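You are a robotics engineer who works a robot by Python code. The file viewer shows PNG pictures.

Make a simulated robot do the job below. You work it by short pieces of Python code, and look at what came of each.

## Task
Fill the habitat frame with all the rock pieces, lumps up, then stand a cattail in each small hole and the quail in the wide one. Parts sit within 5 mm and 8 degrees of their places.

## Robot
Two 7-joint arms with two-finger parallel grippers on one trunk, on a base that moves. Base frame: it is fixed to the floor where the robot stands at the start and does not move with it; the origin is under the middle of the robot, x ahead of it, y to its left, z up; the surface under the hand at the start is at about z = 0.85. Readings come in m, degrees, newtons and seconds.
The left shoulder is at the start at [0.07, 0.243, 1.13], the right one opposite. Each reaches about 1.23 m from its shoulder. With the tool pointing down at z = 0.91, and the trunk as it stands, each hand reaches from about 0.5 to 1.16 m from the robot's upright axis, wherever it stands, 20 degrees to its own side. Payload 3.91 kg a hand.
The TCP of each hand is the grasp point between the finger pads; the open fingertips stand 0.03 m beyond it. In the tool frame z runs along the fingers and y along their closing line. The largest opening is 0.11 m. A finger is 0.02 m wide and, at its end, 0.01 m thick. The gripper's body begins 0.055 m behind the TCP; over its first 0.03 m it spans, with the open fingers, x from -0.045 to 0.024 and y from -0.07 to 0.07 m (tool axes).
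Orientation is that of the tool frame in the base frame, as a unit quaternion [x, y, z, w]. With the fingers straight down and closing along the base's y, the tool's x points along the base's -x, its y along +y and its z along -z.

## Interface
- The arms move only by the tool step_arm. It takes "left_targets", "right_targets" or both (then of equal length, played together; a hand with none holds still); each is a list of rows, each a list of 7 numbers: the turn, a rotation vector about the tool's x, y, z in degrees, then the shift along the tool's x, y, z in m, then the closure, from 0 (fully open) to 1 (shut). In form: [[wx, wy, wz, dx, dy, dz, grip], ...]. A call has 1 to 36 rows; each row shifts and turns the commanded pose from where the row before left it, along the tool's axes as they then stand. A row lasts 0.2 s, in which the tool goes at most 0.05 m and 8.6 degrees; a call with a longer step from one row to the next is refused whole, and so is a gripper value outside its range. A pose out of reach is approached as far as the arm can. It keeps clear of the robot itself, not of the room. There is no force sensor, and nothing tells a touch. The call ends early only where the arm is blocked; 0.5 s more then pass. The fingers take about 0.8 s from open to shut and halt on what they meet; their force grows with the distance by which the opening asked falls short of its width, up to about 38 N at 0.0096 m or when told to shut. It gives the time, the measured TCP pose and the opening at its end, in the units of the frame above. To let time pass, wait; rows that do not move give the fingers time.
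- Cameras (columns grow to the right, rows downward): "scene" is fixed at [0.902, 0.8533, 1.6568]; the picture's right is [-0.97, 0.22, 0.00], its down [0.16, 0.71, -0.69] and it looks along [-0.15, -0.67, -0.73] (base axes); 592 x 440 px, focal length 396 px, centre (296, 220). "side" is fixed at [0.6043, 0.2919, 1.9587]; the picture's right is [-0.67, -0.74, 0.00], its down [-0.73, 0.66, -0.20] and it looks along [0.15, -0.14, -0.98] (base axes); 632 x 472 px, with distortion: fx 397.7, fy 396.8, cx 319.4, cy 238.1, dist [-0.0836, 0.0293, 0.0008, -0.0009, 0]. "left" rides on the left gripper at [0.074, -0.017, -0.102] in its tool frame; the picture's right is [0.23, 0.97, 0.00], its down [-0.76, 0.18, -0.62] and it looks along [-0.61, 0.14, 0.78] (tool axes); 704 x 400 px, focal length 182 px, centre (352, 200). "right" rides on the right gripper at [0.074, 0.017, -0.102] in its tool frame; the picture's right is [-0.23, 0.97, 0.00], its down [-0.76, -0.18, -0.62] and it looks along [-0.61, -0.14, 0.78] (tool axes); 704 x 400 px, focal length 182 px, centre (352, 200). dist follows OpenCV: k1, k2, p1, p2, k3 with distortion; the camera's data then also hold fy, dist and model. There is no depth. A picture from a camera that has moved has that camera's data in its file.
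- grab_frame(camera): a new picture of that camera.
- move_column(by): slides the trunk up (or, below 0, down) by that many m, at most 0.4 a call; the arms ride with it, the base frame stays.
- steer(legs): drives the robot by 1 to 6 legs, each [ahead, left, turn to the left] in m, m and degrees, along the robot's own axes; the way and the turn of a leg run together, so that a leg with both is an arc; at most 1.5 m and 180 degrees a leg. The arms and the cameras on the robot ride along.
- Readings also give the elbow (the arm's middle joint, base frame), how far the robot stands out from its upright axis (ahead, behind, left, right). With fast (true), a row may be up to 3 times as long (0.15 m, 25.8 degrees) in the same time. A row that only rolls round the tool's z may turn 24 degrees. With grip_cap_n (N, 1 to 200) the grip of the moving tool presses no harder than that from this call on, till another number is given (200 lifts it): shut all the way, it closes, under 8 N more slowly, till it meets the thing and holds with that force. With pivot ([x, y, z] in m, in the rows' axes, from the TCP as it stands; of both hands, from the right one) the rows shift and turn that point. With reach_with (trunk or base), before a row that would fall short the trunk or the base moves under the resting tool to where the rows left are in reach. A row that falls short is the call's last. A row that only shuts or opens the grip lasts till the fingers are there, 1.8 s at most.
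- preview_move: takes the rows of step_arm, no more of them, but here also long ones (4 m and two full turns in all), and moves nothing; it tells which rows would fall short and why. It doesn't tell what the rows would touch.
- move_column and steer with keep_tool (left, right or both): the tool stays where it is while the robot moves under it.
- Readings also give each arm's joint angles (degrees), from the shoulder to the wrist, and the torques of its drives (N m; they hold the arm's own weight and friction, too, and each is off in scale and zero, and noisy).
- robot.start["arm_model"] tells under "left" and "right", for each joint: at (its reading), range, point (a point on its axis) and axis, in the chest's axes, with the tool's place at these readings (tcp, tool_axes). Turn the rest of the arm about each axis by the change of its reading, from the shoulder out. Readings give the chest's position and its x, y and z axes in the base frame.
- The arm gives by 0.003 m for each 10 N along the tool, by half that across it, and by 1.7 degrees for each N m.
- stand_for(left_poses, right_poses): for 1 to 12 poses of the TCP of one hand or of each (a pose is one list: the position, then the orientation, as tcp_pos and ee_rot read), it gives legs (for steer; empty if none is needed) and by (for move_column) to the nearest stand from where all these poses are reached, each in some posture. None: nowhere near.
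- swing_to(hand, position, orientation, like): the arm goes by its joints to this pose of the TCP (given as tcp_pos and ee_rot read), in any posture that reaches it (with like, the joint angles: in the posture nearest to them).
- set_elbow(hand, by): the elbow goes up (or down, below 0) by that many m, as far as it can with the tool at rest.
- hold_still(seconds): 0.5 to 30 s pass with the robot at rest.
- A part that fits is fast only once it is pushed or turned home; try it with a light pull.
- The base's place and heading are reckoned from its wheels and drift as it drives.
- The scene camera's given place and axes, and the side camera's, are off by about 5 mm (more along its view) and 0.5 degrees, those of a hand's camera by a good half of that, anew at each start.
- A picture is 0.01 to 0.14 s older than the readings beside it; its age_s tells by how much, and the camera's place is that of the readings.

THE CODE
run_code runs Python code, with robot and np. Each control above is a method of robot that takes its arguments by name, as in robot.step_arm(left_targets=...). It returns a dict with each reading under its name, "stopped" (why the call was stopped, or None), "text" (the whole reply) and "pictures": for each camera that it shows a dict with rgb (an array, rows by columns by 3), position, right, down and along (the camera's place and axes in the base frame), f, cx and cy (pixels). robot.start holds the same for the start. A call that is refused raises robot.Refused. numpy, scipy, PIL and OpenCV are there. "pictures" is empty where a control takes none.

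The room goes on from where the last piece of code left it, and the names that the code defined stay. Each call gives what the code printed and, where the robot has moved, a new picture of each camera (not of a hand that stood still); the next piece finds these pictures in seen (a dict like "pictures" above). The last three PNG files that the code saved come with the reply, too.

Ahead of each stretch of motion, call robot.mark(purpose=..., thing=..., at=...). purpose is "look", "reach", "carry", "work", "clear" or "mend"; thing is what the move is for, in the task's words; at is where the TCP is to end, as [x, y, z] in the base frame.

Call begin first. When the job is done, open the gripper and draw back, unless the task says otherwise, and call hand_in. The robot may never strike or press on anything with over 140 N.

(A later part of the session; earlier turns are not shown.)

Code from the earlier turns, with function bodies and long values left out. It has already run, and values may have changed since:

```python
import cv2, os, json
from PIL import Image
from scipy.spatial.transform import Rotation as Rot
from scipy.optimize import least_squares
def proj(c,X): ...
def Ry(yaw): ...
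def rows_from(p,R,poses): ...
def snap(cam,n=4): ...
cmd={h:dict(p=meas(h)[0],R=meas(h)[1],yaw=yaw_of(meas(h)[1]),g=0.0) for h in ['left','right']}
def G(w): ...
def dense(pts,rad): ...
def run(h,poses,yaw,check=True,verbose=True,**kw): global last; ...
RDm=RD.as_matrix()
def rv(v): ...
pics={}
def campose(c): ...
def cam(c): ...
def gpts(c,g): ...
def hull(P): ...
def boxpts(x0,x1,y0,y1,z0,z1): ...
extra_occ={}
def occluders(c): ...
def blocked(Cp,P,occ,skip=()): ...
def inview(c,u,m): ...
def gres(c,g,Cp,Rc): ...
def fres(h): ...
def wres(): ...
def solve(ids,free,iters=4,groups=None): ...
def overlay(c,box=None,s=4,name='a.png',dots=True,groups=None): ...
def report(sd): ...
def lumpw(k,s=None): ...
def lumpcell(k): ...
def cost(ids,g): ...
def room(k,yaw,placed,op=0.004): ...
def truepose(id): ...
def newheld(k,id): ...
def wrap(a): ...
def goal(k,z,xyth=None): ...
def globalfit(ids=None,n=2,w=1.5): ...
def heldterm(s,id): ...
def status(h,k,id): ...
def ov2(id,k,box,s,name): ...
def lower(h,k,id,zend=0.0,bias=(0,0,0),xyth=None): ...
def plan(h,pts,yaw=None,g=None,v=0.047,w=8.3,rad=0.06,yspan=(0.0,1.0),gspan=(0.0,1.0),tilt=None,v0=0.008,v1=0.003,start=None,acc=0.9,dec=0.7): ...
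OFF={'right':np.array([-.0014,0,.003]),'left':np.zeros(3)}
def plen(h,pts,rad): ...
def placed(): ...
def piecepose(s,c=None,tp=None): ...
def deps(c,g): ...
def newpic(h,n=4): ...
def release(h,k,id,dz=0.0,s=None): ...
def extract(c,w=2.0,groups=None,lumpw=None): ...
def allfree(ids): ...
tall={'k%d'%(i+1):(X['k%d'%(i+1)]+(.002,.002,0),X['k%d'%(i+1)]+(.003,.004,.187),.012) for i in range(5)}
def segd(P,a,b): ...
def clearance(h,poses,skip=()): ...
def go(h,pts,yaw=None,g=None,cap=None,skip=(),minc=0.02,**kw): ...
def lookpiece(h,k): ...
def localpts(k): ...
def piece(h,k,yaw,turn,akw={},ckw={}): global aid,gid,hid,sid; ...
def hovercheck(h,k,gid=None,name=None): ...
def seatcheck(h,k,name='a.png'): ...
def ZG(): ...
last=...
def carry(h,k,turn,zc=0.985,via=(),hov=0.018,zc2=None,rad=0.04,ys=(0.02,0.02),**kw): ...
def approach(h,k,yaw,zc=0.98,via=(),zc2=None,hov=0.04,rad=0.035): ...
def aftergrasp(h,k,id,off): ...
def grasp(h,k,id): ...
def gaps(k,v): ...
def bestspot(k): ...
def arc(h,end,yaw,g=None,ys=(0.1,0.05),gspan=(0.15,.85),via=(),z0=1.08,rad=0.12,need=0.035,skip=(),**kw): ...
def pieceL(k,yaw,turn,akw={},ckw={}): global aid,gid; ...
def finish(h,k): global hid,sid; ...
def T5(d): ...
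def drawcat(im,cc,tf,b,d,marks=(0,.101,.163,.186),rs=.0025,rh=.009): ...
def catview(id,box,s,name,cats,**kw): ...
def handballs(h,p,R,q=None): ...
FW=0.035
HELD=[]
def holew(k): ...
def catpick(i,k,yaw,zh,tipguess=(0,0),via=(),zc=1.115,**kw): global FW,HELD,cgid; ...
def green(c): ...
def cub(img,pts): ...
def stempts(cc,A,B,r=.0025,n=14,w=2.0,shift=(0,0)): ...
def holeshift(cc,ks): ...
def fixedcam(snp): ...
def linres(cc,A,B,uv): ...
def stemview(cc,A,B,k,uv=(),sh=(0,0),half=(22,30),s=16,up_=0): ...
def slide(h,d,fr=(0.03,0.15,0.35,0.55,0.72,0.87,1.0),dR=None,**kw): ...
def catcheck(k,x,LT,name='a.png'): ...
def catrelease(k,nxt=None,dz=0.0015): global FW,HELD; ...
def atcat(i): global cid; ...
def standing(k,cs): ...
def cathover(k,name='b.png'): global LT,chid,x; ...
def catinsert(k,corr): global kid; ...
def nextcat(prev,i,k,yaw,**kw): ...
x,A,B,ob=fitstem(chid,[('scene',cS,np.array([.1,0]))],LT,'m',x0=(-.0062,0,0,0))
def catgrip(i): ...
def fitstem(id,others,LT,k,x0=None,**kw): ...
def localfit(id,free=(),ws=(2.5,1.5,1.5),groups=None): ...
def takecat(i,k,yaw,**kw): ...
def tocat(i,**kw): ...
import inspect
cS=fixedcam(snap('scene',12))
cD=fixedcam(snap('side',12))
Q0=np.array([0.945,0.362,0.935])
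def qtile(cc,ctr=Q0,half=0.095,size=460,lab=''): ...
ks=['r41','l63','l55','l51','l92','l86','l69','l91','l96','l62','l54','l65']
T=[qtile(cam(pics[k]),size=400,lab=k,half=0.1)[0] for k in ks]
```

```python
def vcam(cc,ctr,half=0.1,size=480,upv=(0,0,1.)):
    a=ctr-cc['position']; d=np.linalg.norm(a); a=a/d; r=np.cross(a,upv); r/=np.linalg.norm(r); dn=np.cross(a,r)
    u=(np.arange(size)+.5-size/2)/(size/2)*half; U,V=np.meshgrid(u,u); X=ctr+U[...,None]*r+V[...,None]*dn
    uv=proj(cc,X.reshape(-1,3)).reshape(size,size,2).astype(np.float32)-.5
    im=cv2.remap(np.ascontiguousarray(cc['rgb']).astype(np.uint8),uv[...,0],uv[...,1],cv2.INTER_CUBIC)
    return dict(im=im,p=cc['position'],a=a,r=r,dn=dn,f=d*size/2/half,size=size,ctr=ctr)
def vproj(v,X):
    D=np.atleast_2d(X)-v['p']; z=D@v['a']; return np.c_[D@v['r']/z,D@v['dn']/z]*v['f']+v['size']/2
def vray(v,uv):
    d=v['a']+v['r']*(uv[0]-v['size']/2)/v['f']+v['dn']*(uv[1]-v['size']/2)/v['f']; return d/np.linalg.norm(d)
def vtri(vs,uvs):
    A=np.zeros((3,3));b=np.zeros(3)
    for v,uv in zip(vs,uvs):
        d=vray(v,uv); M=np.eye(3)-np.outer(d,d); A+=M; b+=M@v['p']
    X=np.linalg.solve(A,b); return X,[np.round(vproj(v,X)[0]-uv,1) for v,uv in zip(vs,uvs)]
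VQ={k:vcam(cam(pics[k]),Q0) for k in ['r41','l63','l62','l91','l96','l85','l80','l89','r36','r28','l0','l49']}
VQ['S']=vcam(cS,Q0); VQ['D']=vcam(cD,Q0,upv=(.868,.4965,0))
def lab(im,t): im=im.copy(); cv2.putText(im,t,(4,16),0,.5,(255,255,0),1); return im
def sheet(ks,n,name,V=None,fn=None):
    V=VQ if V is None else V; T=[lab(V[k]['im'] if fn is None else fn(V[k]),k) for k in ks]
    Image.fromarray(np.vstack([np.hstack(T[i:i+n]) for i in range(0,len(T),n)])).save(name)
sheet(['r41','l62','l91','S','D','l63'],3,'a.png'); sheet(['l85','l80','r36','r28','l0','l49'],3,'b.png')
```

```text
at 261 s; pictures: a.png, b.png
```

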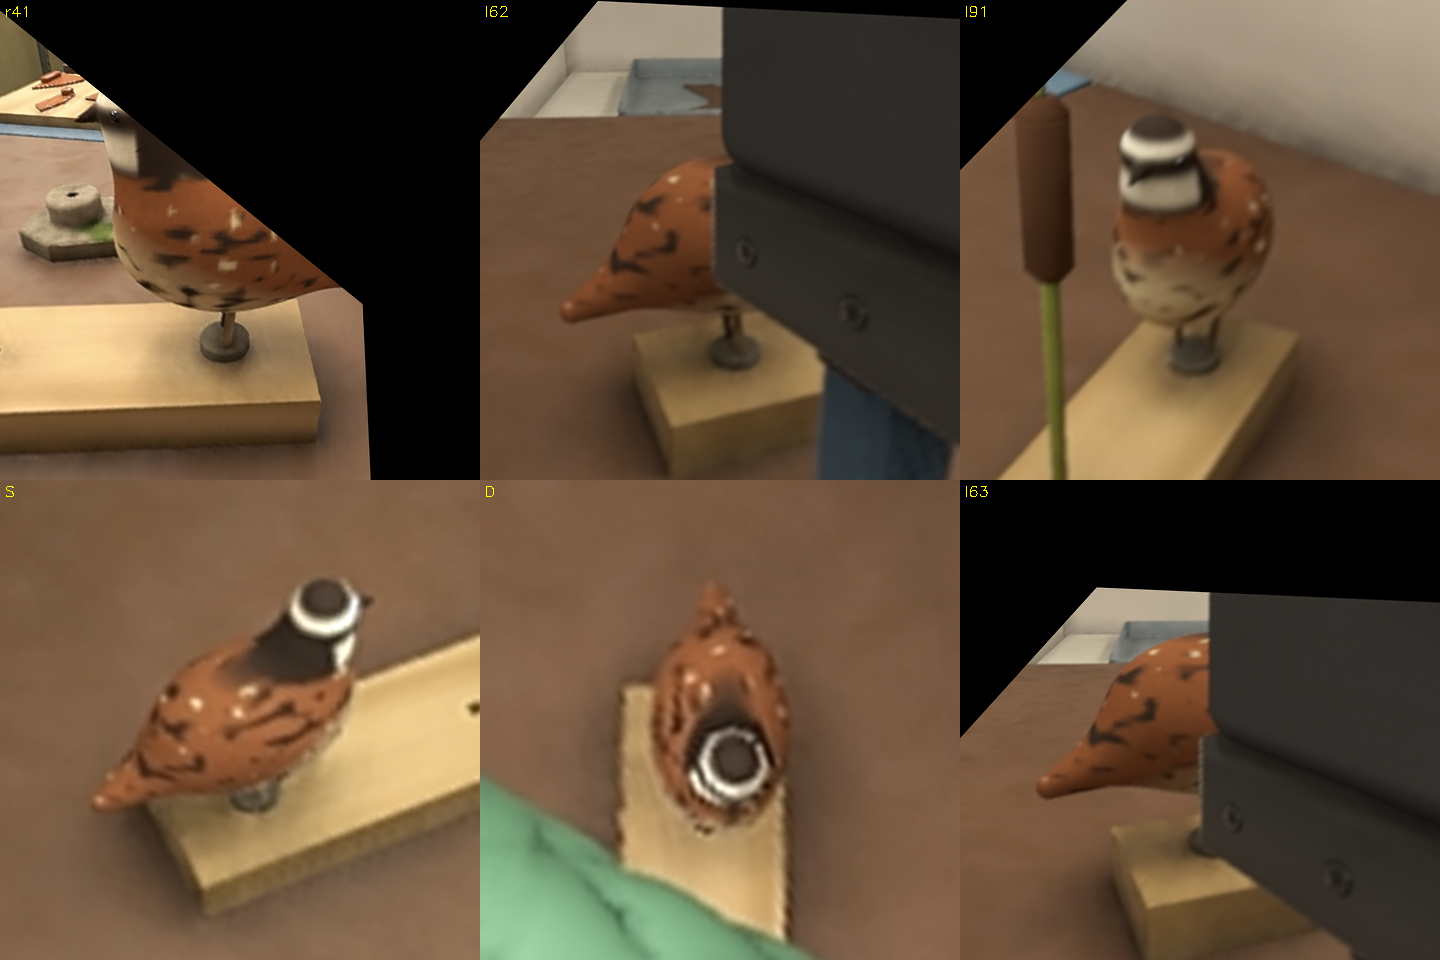

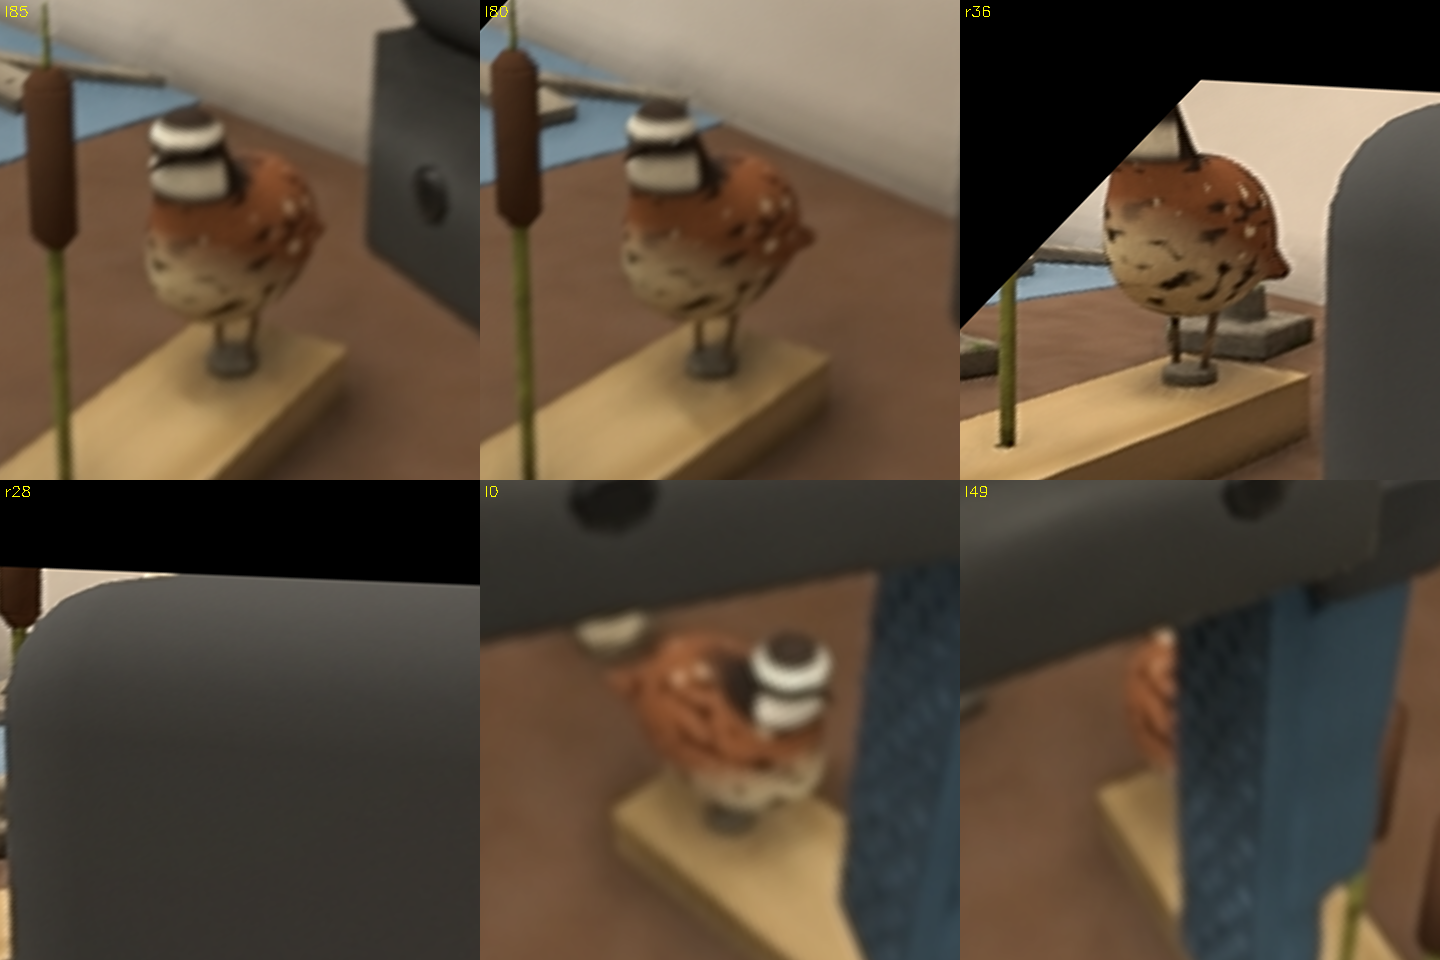

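```python
obs={'disc':{'r41':(224.5,339),'l62':(255,349),'l91':(234,352),'l85':(232,355),'l80':(231,358),'r36':(229,370),'S':(254,313)},
'cap':{'S':(323,118),'D':(255,281),'l91':(197,124),'l85':(187,111),'l0':(310,164)},
'beak':{'r41':(75,118),'l91':(172,183),'S':(373,118)},
'tail':{'l62':(89,312),'l63':(85,308),'S':(101,321),'D':(233,106),'l80':(330,237),'r36':(323,270)}}
QP={}
for n,o in obs.items():
    X,r=vtri([VQ[k] for k in o],[np.array(v) for v in o.values()]); QP[n]=X; print(n,X.round(4),dict(zip(o,[tuple(a) for a in r])))
for n in('cap','beak','tail'):
    d=QP[n]-QP['disc']; print(n,'heading',np.degrees(np.arctan2(d[1],d[0])).round(1),'r',np.hypot(*d[:2]).round(4),'dz',d[2].round(4))
d=QP['tail']-QP['beak']; print(np.degrees(np.arctan2(d[1],d[0])))
```

```text
disc [0.9393 0.3603 0.8803] {'r41': (np.float64(3.1), np.float64(-1.5)), 'l62': (np.float64(-2.0), np.float64(0.8)), 'l91': (np.float64(-2.3), np.float64(0.8)), 'l85': (np.float64(-1.8), np.float64(1.4)), 'l80': (np.float64(-1.6), np.float64(1.4)), 'r36': (np.float64(0.4), np.float64(0.2)), 'S': (np.float64(-0.7), np.float64(-5.1))}
cap [0.9134 0.3448 1.002 ] {'S': (np.float64(1.0), np.float64(-3.1)), 'D': (np.float64(1.2), np.float64(-5.1)), 'l91': (np.float64(-1.4), np.float64(-0.4)), 'l85': (np.float64(-1.8), np.float64(3.1)), 'l0': (np.float64(-0.1), np.float64(1.8))}
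beak [0.8945 0.3327 0.988 ] {'r41': (np.float64(1.8), np.float64(-0.5)), 'l91': (np.float64(-2.3), np.float64(2.0)), 'S': (np.float64(-0.9), np.float64(-2.0))}
tail [1.0015 0.3943 0.9135] {'l62': (np.float64(-3.0), np.float64(-0.3)), 'l63': (np.float64(-2.3), np.float64(-0.5)), 'S': (np.float64(-3.1), np.float64(0.6)), 'D': (np.float64(1.9), np.float64(5.6)), 'l80': (np.float64(-4.1), np.float64(-0.0)), 'r36': (np.float64(0.0), np.float64(-0.8))}
cap heading -149.1 r 0.0302 dz 0.1216
beak heading -148.4 r 0.0526 dz 0.1077
tail heading 28.6 r 0.0709 dz 0.0332
29.908062239690004
at 261 s; pictures: none, as the robot has not moved
```

```python
QO=np.array([0.9393,0.3603,0.8755]); QH=209.9; Fq=Rot.from_euler('z',QH,degrees=True).as_matrix()
sil={'r36':[(145,215),(150,270),(180,305),(215,317),(260,308),(315,225),(305,190),(280,165)],
'l91':[(153,260),(165,300),(210,328),(260,310),(300,260),(313,215),(300,175),(270,152)],
'D':[(175,230),(180,190),(297,190),(310,240),(298,300),(275,335),(200,330),(182,280)],
'r41':[(115,245),(140,288),(180,305),(225,310),(270,303)],
'l62':[(140,225),(160,190),(195,163),(240,155)],
'S':[(160,215),(215,170),(345,250),(310,285),(260,305)]}
def ellres(e,v,uv):
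    c=QO+Fq@e[:3]; R=Fq@Rot.from_euler('y',e[6],degrees=True).as_matrix(); M=np.diag(1/e[3:6])@R.T
    o=M@(v['p']-c); d=M@vray(v,uv); d/=np.linalg.norm(d); return (np.linalg.norm(o-d*(o@d))-1)*0.035
s=least_squares(lambda e:np.array([ellres(e,VQ[k],u) for k in sil for u in sil[k]]),[0,0,.06,.05,.028,.034,-20],x_scale=[1e-3]*6+[1],loss='soft_l1',f_scale=1e-3); QE=s.x; print(QE.round(4),(s.fun*1e3).round(1))
def sph(n=24):
    a,b=np.meshgrid(np.linspace(0,2*np.pi,2*n),np.linspace(-np.pi/2,np.pi/2,n)); return np.c_[(np.cos(a)*np.cos(b)).ravel(),(np.sin(a)*np.cos(b)).ravel(),np.sin(b).ravel()]
th_=np.linspace(0,2*np.pi,40); circ=lambda r,z:np.c_[r*np.cos(th_),r*np.sin(th_),np.full(40,z)]
def qparts(rd=0.0115,hd=0.0045):
    return dict(body=QE[:3]+(sph()*QE[3:6])@Rot.from_euler('y',QE[6],degrees=True).as_matrix().T,head=np.array([0.0305,0,0.1135])+sph(12)*.0142,disc=np.r_[circ(rd,0),circ(rd,hd)],top=circ(rd,hd),peg=np.r_[circ(.005,0),circ(.005,-.02)],tail=np.array([-0.071,0,0.038])+sph(8)*.004,beak=np.array([0.0526,0,.1125])+sph(6)*.001)
def qdraw(v,O=None,F=None,parts=('body','head','disc','top','tail','beak'),im=None):
    O=QO if O is None else O; F=Fq if F is None else F; im=(v['im'] if im is None else im).copy(); P=qparts()
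    for n in parts:
        uv=vproj(v,O+P[n]@F.T)-.5; hl=cv2.convexHull((uv*16).astype(np.int32)); cv2.polylines(im,[hl],True,(0,255,255),1,cv2.LINE_AA,4)
    return im
sheet(['r41','l62','l91','S','D','r36'],3,'a.png',fn=qdraw)
```

```text
[-0.0016  0.0007  0.0626  0.0466  0.028   0.0336  2.0279] [ 1.4 -0.2 -0.1  0.4  0.1 -0.4 -0.6 -0.7  0.1 -0.8 -0.6 -1.3 -0.7  1.5  0.8  0.5 -1.2  0.9 -0.1  1.7 -0.3 -1.6 -2.1 -3.7  0.5  1.6  0.6  0.1 -0.1 -0.1 -0.2  0.7 -1.1
 -0.7  0.2  1.2  1.5  0. ]
at 261 s; pictures: a.png
```

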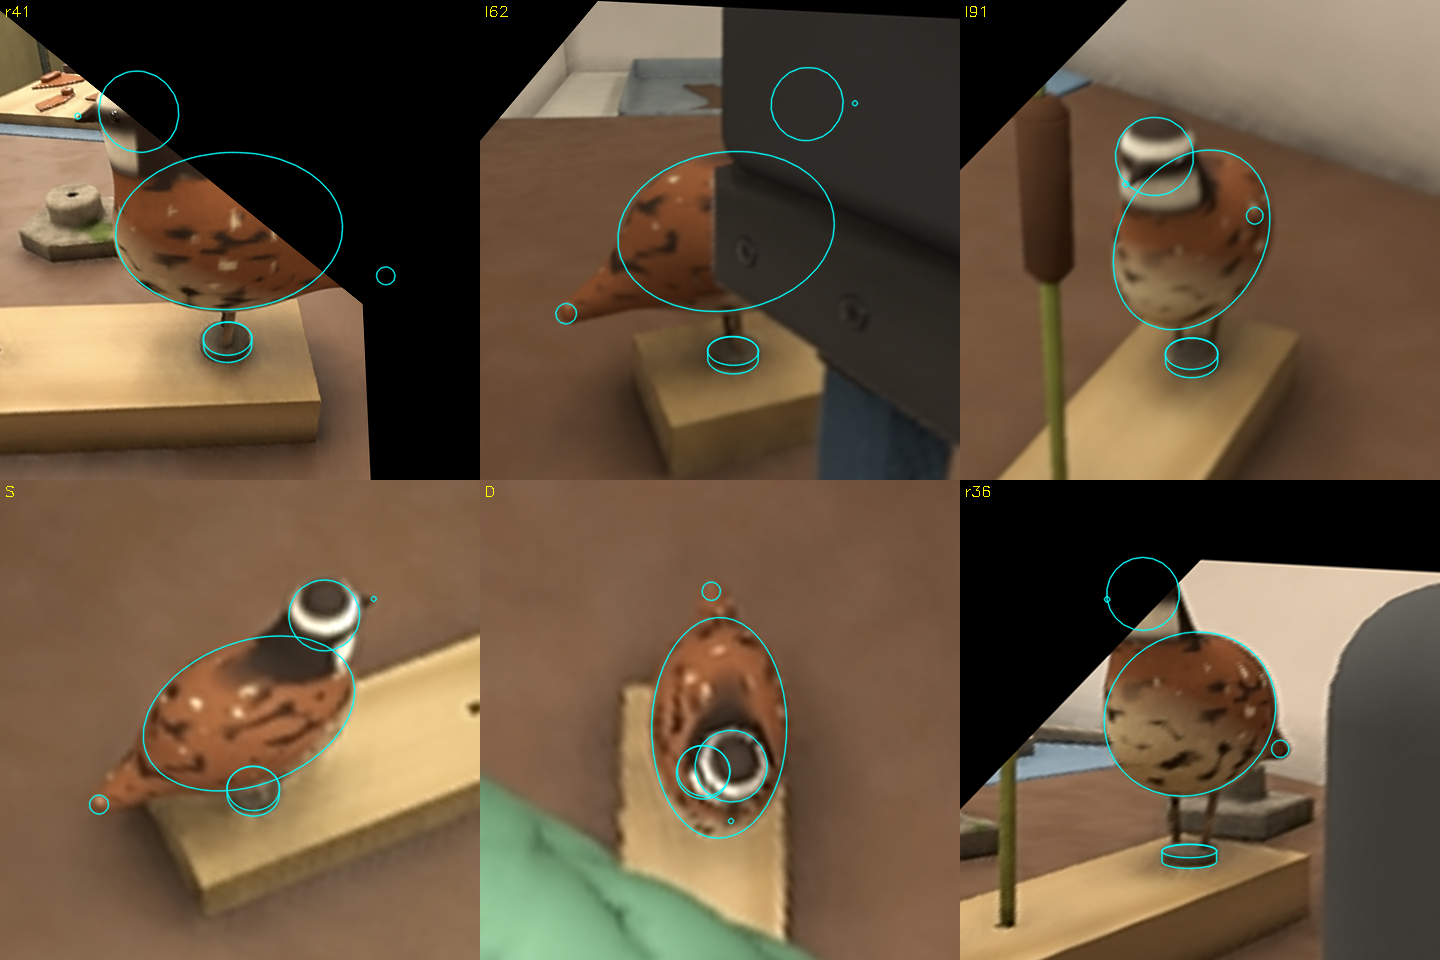

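```python
tall['qb']=(QO+Fq@np.array([.015,0,.063]),QO+Fq@np.array([-.035,0,.058]),.031); tall['qh']=(QO+Fq@np.array([.025,0,.09]),QO+Fq@np.array([.031,0,.1135]),.016)
rid=newpic('right',6); cR=cam(pics[rid]); hk=holew('k'); print(rid,cR['position'],proj(cR,np.array([hk,hk+(0,0,.03),hk+(0,0,.1)])))
Image.fromarray(pics[rid]['rgb'].astype(np.uint8)).save('b.png')
hw=holew('a'); tall['pa']=(hw,hw+(0,0,.178),.011)
FW0,HELD0=FW,HELD; FW=0.035; HELD=[]
st=dict(cmd['left']); st['p']=st['p']+(0,0,.0015); st['g']=G(0.034)
end=np.r_[QO[:2],0.99]
pts=[np.r_[st['p'][:2],1.20],np.r_[end[:2],1.12],end]
for rad in(0.06,0.08,0.1):
    poses,y=plan('left',pts,29.9,G(0.08),rad=rad,yspan=(.18,.85),gspan=(.25,.8),start=st)
    print(rad,len(poses),clearance('left',poses,('pa','qb','qh')))
    hh=[(np.round((p-st['p'])*1e3,0)) for p,_,_ in poses[:8]]; print(hh)
FW,HELD=FW0,HELD0; del tall['pa']
```

```text
r97 [ 0.7755 -0.4011  1.1844] [[ 61.9686  54.8264]
 [ 27.8937  54.828 ]
 [-94.371   54.8337]]
0.06 17 ((np.float64(0.024), 'pg', 0), (np.float64(0.111), 'pg', 0), np.float64(0.2), array([ 104.,   49., -114.,   97.,   97.,  -75.,   76.]), array([0.58, 0.68, 1.3 ]))
[array([ 0.,  0., 12.]), array([ 0.,  0., 41.]), array([ 0.,  0., 86.]), array([  7.,  12., 128.]), array([ 29.,  49., 135.]), array([ 51.,  86., 125.]), array([ 73., 124., 115.]), array([ 96., 162., 105.])]
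0.08 17 ((np.float64(0.024), 'pg', 0), (np.float64(0.11), 'pg', 0), np.float64(0.2), array([ 104.,   49., -114.,   97.,   97.,  -75.,   76.]), array([0.58, 0.68, 1.3 ]))
[array([ 0.,  0., 12.]), array([ 0.,  0., 40.]), array([ 0.,  1., 84.]), array([ 10.,  16., 123.]), array([ 31.,  53., 133.]), array([ 53.,  90., 124.]), array([ 75., 127., 114.]), array([ 97., 164., 105.])]
0.1 16 ((np.float64(0.024), 'pg', 0), (np.float64(0.111), 'pg', 0), np.float64(0.2), array([ 104.,   49., -114.,   97.,   97.,  -75.,   76.]), array([0.58, 0.68, 1.3 ]))
[array([ 0.,  0., 13.]), array([ 0.,  0., 43.]), array([ 3.,  5., 88.]), array([ 17.,  29., 123.]), array([ 40.,  68., 129.]), array([ 63., 107., 119.]), array([ 86., 146., 109.]), array([109., 185.,  99.])]
at 261 s; pictures: b.png
```

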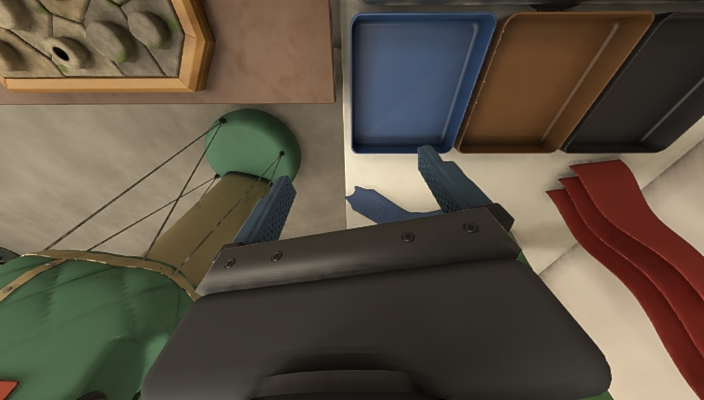

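```python
catrelease('a')
end=np.r_[QO[:2]-OFF['left'][:2],0.992]
robot.mark(purpose='reach',thing='quail',at=[float(v) for v in np.r_[end[:2],0.956]])
c=cmd['left']; FW=0.035
go('left',[np.r_[c['p'][:2],1.20],np.r_[end[:2],1.13],end],29.9,G(0.08),skip=('pa','qb','qh'),minc=0.009,rad=0.07,yspan=(.2,.82),gspan=(.25,.8))
FW=0.08
q1=newpic('left',8); print(q1,truepose(q1)[0])
vq=vcam(cam(pics[q1]),QO+(0,0,.07),half=0.075,size=640,upv=(.868,.4965,0))
cS=fixedcam(snap('scene',8)); vs=vcam(cS,QO+(0,0,.08),half=0.12,size=640)
Image.fromarray(np.hstack([qdraw(vq),qdraw(vs)])).save('a.png')
```

```text
clear hand (np.float64(0.024), 'pg', 0) forearm (np.float64(0.111), 'pg', 0) wall 0.2 pred [ 104.   49. -114.   97.   97.  -75.   76.] [0.57 0.68 1.31]
left 17 rows t=265.5 pos [0.9381 0.361  0.991 ] err mm [-1.  -0.2 -1. ] rot err [0.11 0.03 0.01] w 0.0803 q [103.8, 48.8, -113.7, 97.5, 97.2, -75.5, 76.0] elbow [0.5647, 0.6868, 1.3057]
l98 [0.9391 0.3613 0.9914]
at 265 s; pictures: scene, left, side, a.png
```

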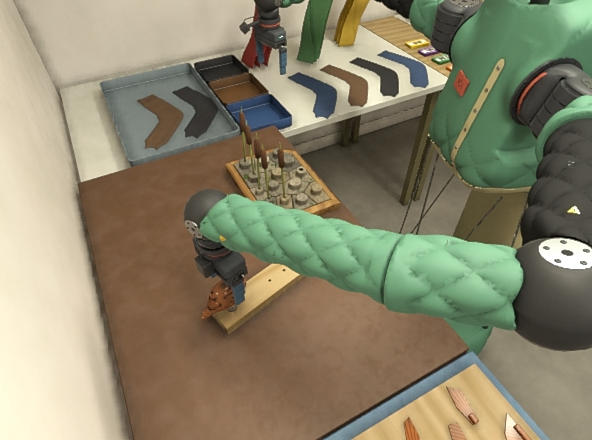

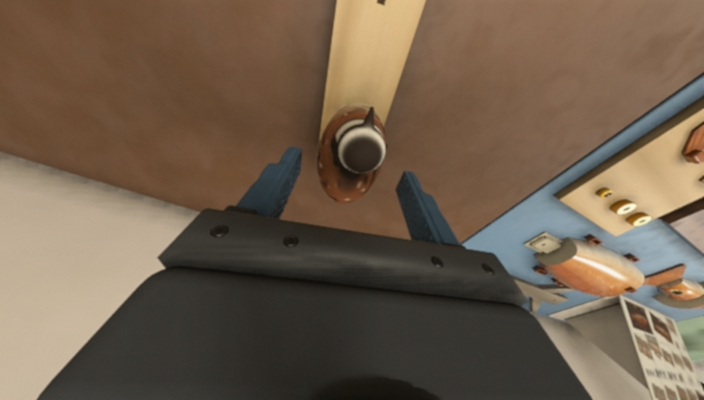

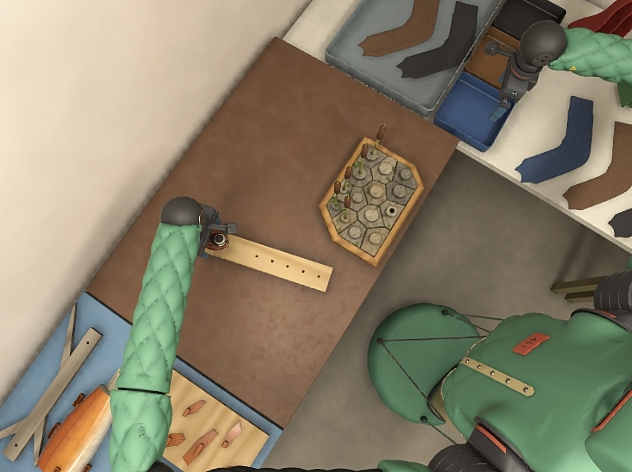

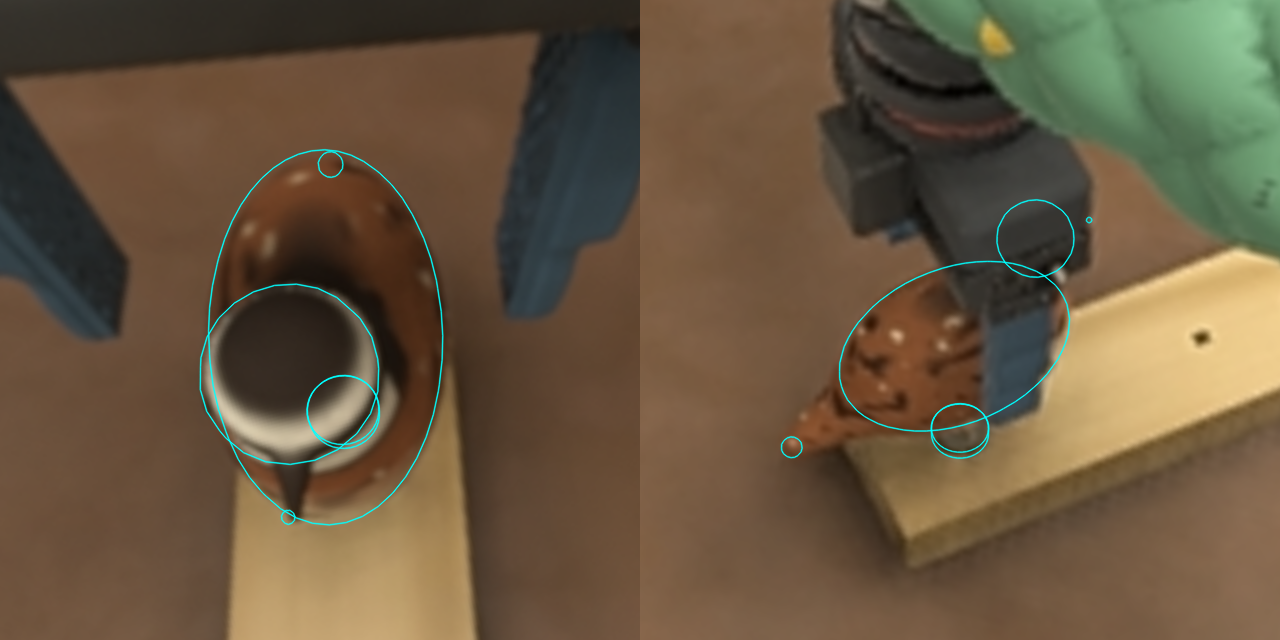

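```python
print('cattail in hand',x*1e3, RDm)
tp,tR=truepose(q1); print('rot err',np.degrees((tR*Ry(29.9).inv()).as_rotvec()).round(2))
vq=vcam(cam(pics[q1]),QO+(0,0,.07),half=0.055,size=1000,upv=(.868,.4965,0))
im=vq['im'].copy()
for i in range(0,1000,100):
    for j in range(0,1000,100): cv2.circle(im,(i,j),2,(0,255,0),-1)
Image.fromarray(im).save('a.png')
cc=cam(pics[q1]); print('cam in tool',tR.inv().apply(cc['position']-tp))
```

```text
cattail in hand [ 2.2545  0.3234 -1.7952 -0.1892] [[-1.  0.  0.]
 [ 0.  1.  0.]
 [ 0.  0. -1.]]
rot err [ 0.08  0.05 -0.01]
cam in tool [ 0.0711 -0.0168 -0.0985]
at 265 s; pictures: a.png
```

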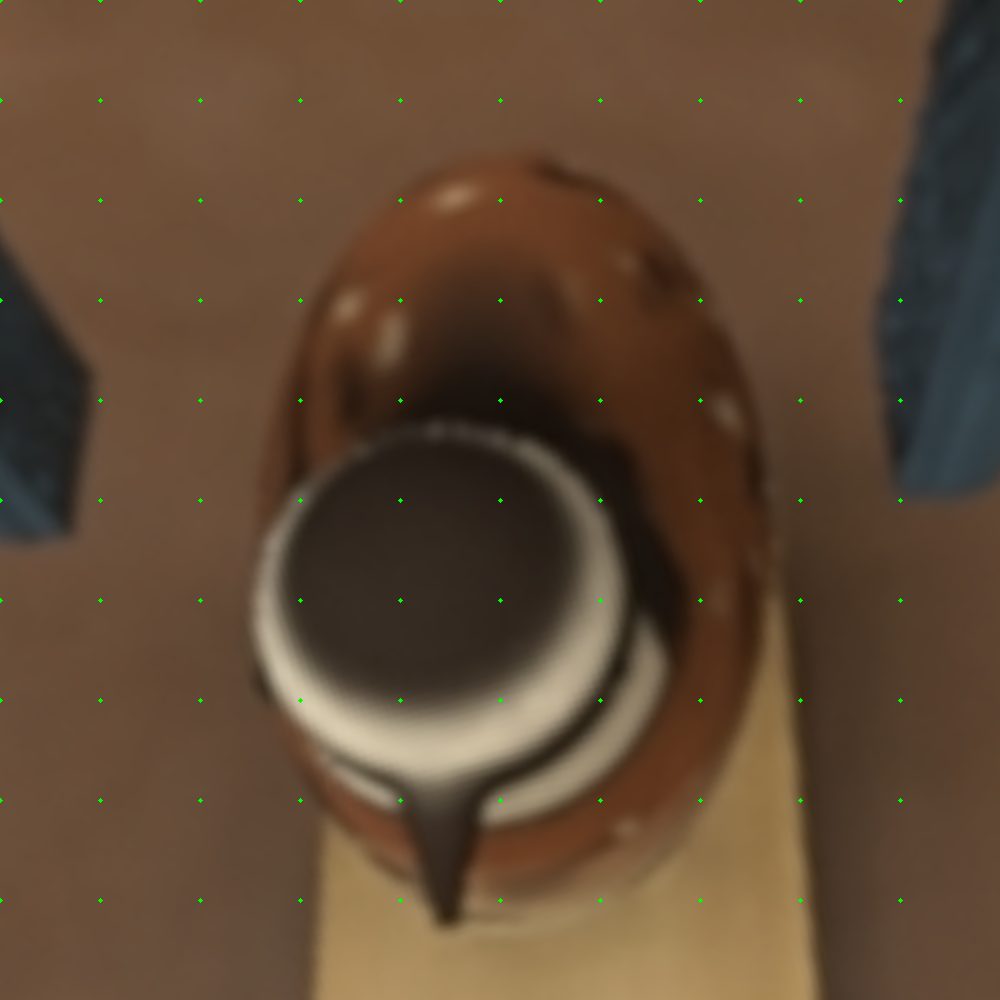

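```python
def vback(v,uv,z):
    d=vray(v,uv); return v['p']+d*(z-v['p'][2])/d[2]
tl=lambda X:(tR.inv().apply(X-tp)*1e3).round(2)
fc=np.array([tl(vback(vq,u,tp[2]-0.03)) for u in((92,377),(72,537),(878,322),(899,497))]); print(fc,fc.mean(0))
print('body',tl(vback(vq,(513.5,542),0.9381)),'L',tl(vback(vq,(256,540),0.9381)),'R',tl(vback(vq,(771,530),0.9381)))
for z in(0.989,0.992,0.995): print('band',z,tl(vback(vq,(440,603),z)))
print('beak',tl(vback(vq,(447,928),0.988)))
print('QO in tool',tl(QO))
print('rack',tl(vback(vq,(316,980),.8755)),tl(vback(vq,(818,980),.8755)))
```

```text
[[ -8.87  40.7   30.07]
 [  9.77  40.47  30.07]
 [ -9.68 -41.06  29.93]
 [  9.92 -40.81  29.93]] [ 0.285 -0.175 30.   ]
body [ 2.08 -1.74 53.26] L [ 0.23 28.41 53.31] R [  2.13 -30.72  53.21]
band 0.989 [29.94 -1.26  2.36]
band 0.992 [31.17 -1.72 -0.64]
band 0.995 [32.39 -2.18 -3.64]
beak [53.43 -1.96  3.36]
QO in tool [  0.29  -1.13 115.86]
rack [ 40.72  33.27 115.92] [ 41.96 -37.24 115.8 ]
at 265 s; pictures: none, as the robot has not moved
```

```python
c=cmd['left']; end=c['p']+np.array([.0007,-.0012,-.0364])
poses=[(np.r_[end[:2],c['p'][2]+(end[2]-c['p'][2])*f],c['R'],G(w)) for f,w in((.15,.078),(.5,.074),(.8,.070),(.95,.067),(1,.066))]
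run('left',poses,c['yaw'])
q2=newpic('left',8); tp2,tR2=truepose(q2); print(q2,tp2)
cS2=fixedcam(snap('scene',8))
run('left',[(c['p'],c['R'],1.0)],c['yaw'],grip_cap_n=22)
q3=newpic('left',8); cS3=fixedcam(snap('scene',8))
vv=[vcam(dict(cam(pics[q2]),rgb=pics[q]['rgb']),QO+(0,0,.08),half=0.055,size=640,upv=(.868,.4965,0)) for q in(q2,q3)]
Image.fromarray(np.hstack([qdraw(v,parts=('body','head','beak')) for v in vv])).save('a.png')
Image.fromarray(np.hstack([qdraw(vcam(cc,QO+(0,0,.05),half=0.09,size=640),parts=('body','disc','tail')) for cc in(cS2,cS3)])).save('b.png')
```

```text
left 5 rows t=266.9 pos [0.9421 0.3595 0.9567] err mm [ 2.3 -0.5  1.1] rot err [0.19 0.17 0.01] w 0.0684 q [101.3, 48.0, -114.6, 96.7, 95.6, -73.2, 76.2] elbow [0.5765, 0.6836, 1.2927]
l99 [0.9417 0.3599 0.9559]
left 1 rows t=268.1 pos [0.9405 0.36   0.9571] err mm [ 0.7 -0.   1.5] rot err [0.   0.   0.01] w 0.0565 q [101.3, 48.2, -114.4, 96.8, 95.6, -73.1, 76.1] elbow [0.5722, 0.681, 1.2925]
at 268 s; pictures: scene, left, side, a.png, b.png
```

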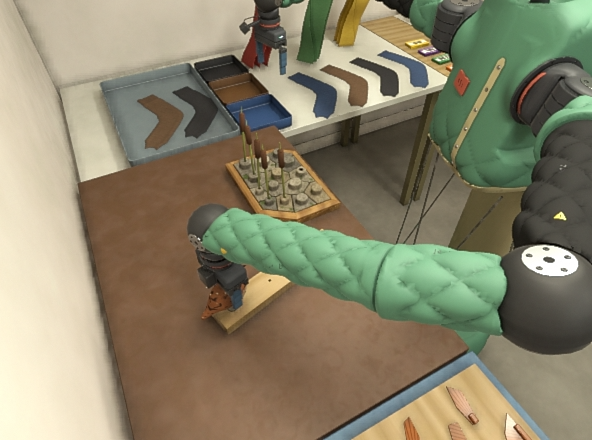

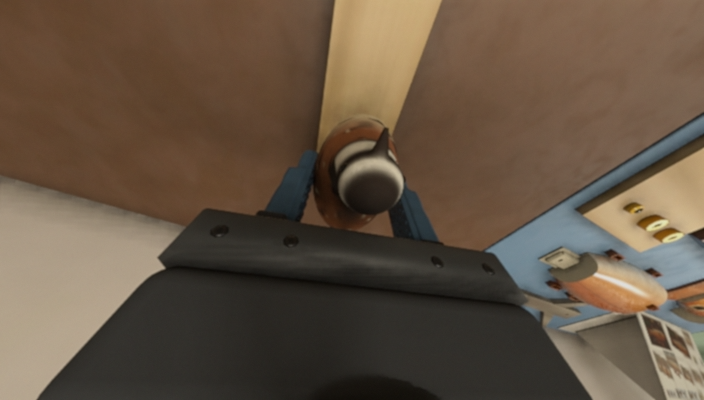

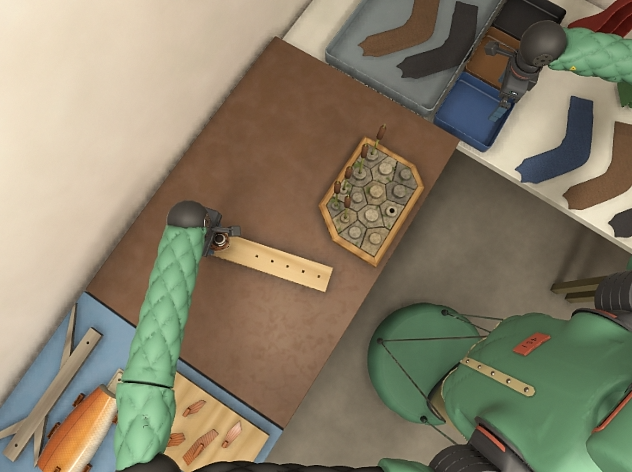

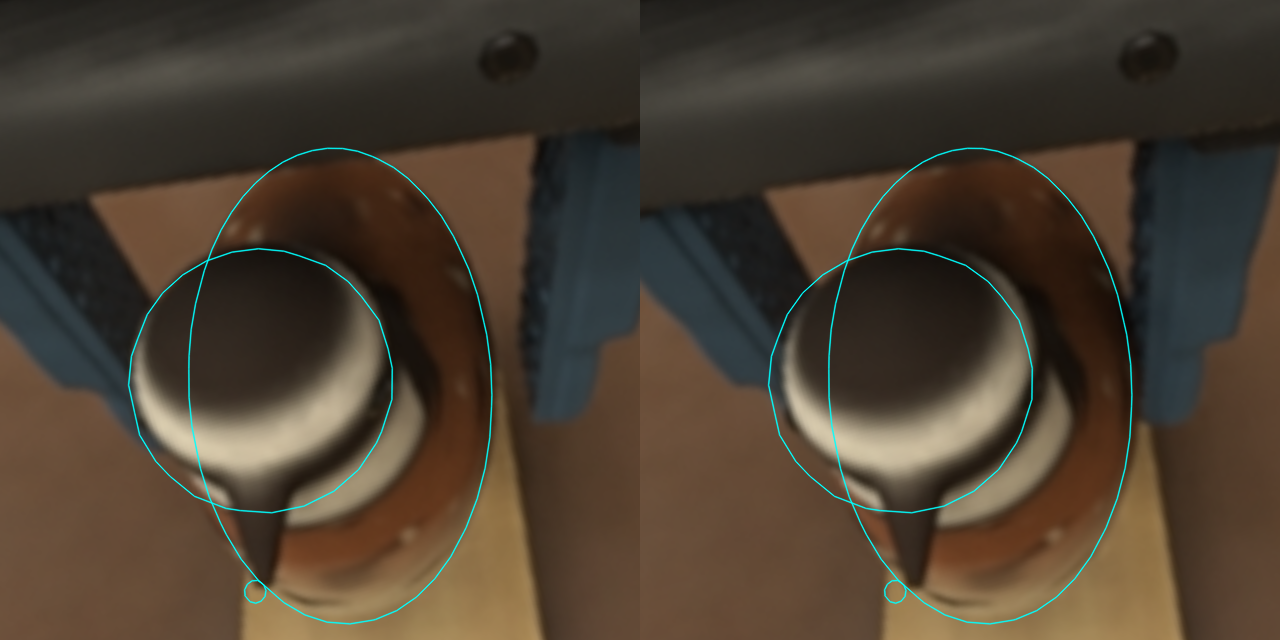

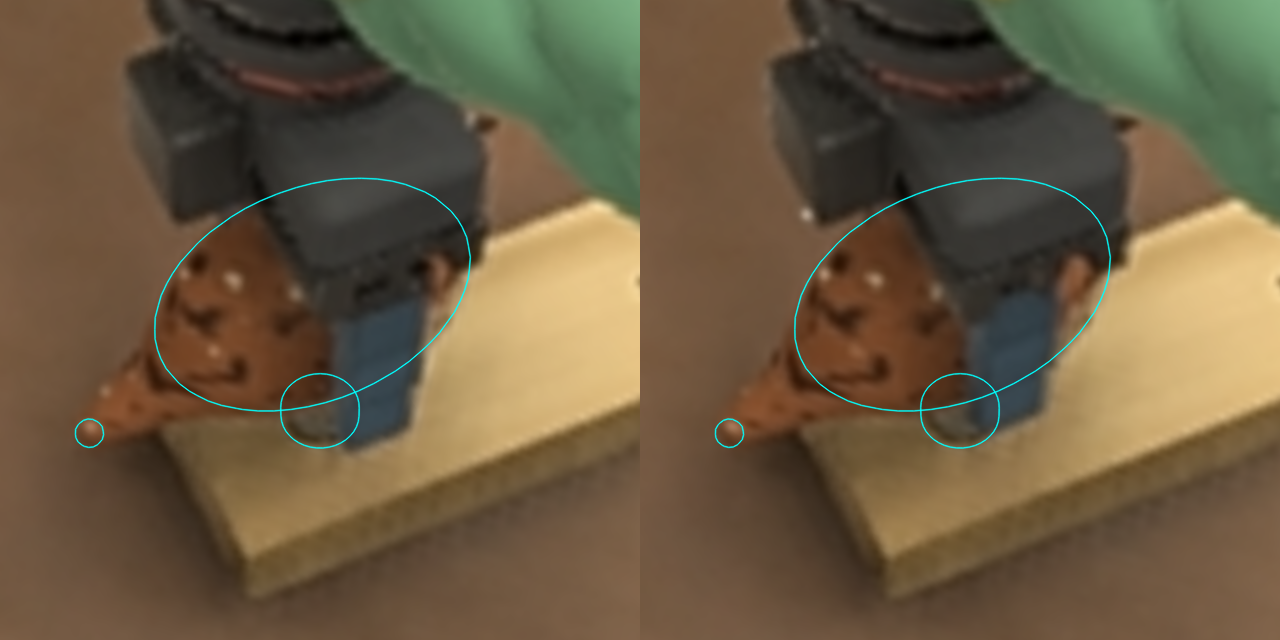

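```python
FW=0.057
HELD=[((0,0,.018),.034),((.015,0,.018),.032),((-.02,0,.02),.03),((-.05,0,.033),.016),((-.069,0,.043),.006),((.031,0,-.033),.016),((.05,0,-.032),.004),((0,0,.08),.012),((0,0,.1),.006)]
for k_ in('qb','qh'): tall.pop(k_,None)
extra_occ.pop('q',None)
hk=holew('k'); c=cmd['left']; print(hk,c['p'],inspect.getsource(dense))
qend=np.r_[hk[:2]-OFF['left'][:2],1.0165]
from scipy.interpolate import BSpline
def bsp(P,n=40):
    P=np.array(P,float); k=3; t=np.r_[[0]*k,np.linspace(0,1,len(P)-k+1),[1]*k]; return list(BSpline(t,P,k)(np.linspace(0,1,n)))
for xv in(0.62,0.60,0.58):
    p0=c['p']+(0,0,.04)
    S=bsp([p0,p0+(0,0,.075),(0.80,0.30,1.085),(xv,0.17,1.075),(xv+.03,-0.02,1.075),qend+(0,0,.05),qend+(0,0,.008)])
    pts=S+[qend]
    poses,y=plan('left',pts,5,1.0,rad=0.003,yspan=(.12,.85),v0=0.005,acc=0.5)
    pr=robot.preview_move(left_targets=rows_from(c['p'],c['R'],poses))
    print(xv,len(poses),clearance('left',poses),'min x',min(p[0] for p,_,_ in poses),pr['text'][:200])
print(np.array([p for p,_,_ in poses]).round(3))
```

```text
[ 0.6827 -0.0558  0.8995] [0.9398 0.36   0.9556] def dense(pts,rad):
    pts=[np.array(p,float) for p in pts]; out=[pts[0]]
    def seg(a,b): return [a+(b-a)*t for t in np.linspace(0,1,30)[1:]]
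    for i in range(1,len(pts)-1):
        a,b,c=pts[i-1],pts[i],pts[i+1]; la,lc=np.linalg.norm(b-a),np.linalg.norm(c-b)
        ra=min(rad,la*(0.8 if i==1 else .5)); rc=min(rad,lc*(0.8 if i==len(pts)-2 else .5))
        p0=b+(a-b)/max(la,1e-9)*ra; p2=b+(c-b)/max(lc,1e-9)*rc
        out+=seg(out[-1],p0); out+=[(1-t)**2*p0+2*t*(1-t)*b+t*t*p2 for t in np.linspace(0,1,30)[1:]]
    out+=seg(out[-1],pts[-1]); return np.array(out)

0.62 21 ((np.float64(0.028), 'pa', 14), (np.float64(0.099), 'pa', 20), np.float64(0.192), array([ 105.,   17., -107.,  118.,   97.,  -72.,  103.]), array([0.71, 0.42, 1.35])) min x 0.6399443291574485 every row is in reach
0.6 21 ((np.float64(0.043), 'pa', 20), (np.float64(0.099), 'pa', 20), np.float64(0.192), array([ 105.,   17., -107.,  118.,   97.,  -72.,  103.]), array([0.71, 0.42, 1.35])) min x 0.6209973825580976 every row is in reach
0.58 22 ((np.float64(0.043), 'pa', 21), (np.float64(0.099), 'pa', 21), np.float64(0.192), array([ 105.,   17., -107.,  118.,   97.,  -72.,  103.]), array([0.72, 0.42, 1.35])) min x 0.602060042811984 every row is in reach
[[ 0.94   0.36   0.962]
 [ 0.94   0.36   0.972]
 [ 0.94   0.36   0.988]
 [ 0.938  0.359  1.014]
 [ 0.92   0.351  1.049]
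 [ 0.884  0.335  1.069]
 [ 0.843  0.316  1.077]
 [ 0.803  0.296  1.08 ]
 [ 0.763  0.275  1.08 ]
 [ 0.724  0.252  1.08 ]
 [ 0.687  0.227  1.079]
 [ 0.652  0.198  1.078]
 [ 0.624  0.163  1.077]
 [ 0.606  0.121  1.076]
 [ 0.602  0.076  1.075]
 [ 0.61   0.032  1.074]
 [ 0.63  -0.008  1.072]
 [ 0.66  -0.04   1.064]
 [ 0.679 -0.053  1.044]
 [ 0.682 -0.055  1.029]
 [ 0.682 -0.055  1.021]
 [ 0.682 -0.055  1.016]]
at 268 s; pictures: scene, side
```

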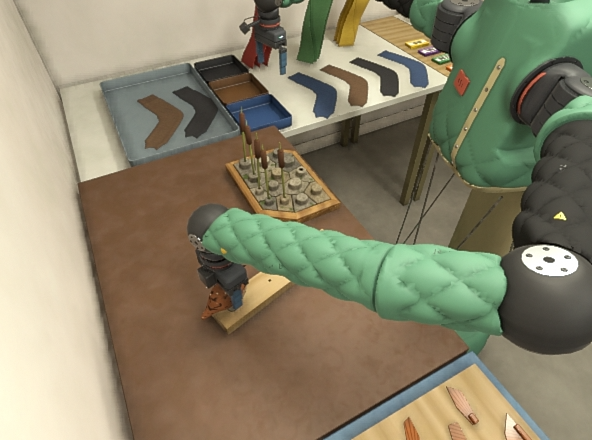

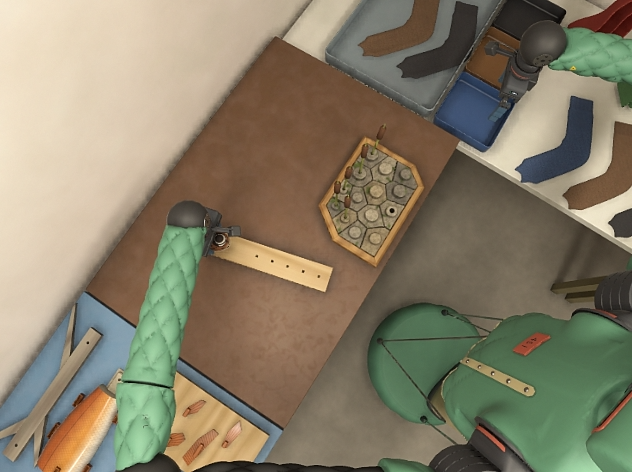

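```python
robot.mark(purpose='carry',thing='quail',at=[float(v) for v in np.r_[hk[:2],0.980]])
c=cmd['left']; xv=0.60; p0=c['p']+(0,0,.04)
S=bsp([p0,p0+(0,0,.075),(0.80,0.30,1.085),(xv,0.17,1.075),(xv+.03,-0.02,1.075),qend+(0,0,.05),qend+(0,0,.008)])
go('left',S+[qend],5,1.0,rad=0.003,yspan=(.12,.85),v0=0.005,acc=0.5)
q4=newpic('left',8); print(localfit(q4)); tp4,tR4=truepose(q4); print(q4,tp4,(tp4-c['p'])*1e3,np.degrees((tR4*Ry(5).inv()).as_rotvec()).round(2),last['left_joint torques'])
r4=newpic('right',8); print(localfit(r4)); cS4=fixedcam(snap('scene',10))
ctr=hk+(0,0,.02)
V4={'R':vcam(cam(pics[r4]),ctr,half=0.04,size=640),'S':vcam(cS4,ctr,half=0.04,size=640)}
def holedraw(v,im=None):
    im=(v['im'] if im is None else im).copy(); uv=vproj(v,hk+circ(.00675,0))-.5; cv2.polylines(im,[(uv*16).astype(np.int32)],True,(255,255,0),1,cv2.LINE_AA,4); return im
F4=Rot.from_euler('z',185,degrees=True).as_matrix(); O4=tp4+(0,0,-.0807)
Image.fromarray(np.hstack([holedraw(v,qdraw(v,O4,F4,parts=('disc','peg'))) for v in V4.values()])).save('a.png')
vv=[vcam(dict(cam(pics[q2]),rgb=pics[q]['rgb']),QO+(0,0,.08),half=0.055,size=640,upv=(.868,.4965,0)) for q in(q3,q4)]
Image.fromarray(np.hstack([qdraw(v,parts=('body','head','beak')) for v in vv])).save('b.png')
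```

```text
clear hand (np.float64(0.043), 'pa', 20) forearm (np.float64(0.099), 'pa', 20) wall 0.192 pred [ 105.   17. -107.  118.   97.  -72.  103.] [0.71 0.42 1.35]
left 21 rows t=272.7 pos [ 0.6813 -0.0532  1.0157] err mm [-1.2  1.7 -0.8] rot err [ 0.23 -0.1  -0.19] w 0.0565 q [105.0, 17.2, -106.9, 118.5, 96.6, -72.5, 103.1] elbow [0.7033, 0.4288, 1.3595]
({'dl101': array([0.0015, 0.0016, 0.001 , 0.0003, 0.0003, 0.0003])}, np.float64(0.1901551563925953))
l101 [ 0.6816 -0.0546  1.0167] [-0.8579  0.2634  0.2318] [ 0.14 -0.07 -0.2 ] [46.59, 1.28, 17.67, -1.24, -0.19, 0.17, -0.22]
({'dr102': array([0.0011, 0.0015, 0.0011, 0.0005, 0.0004, 0.0006])}, np.float64(0.2098441825695944))
at 273 s; pictures: scene, left, side, a.png, b.png
```

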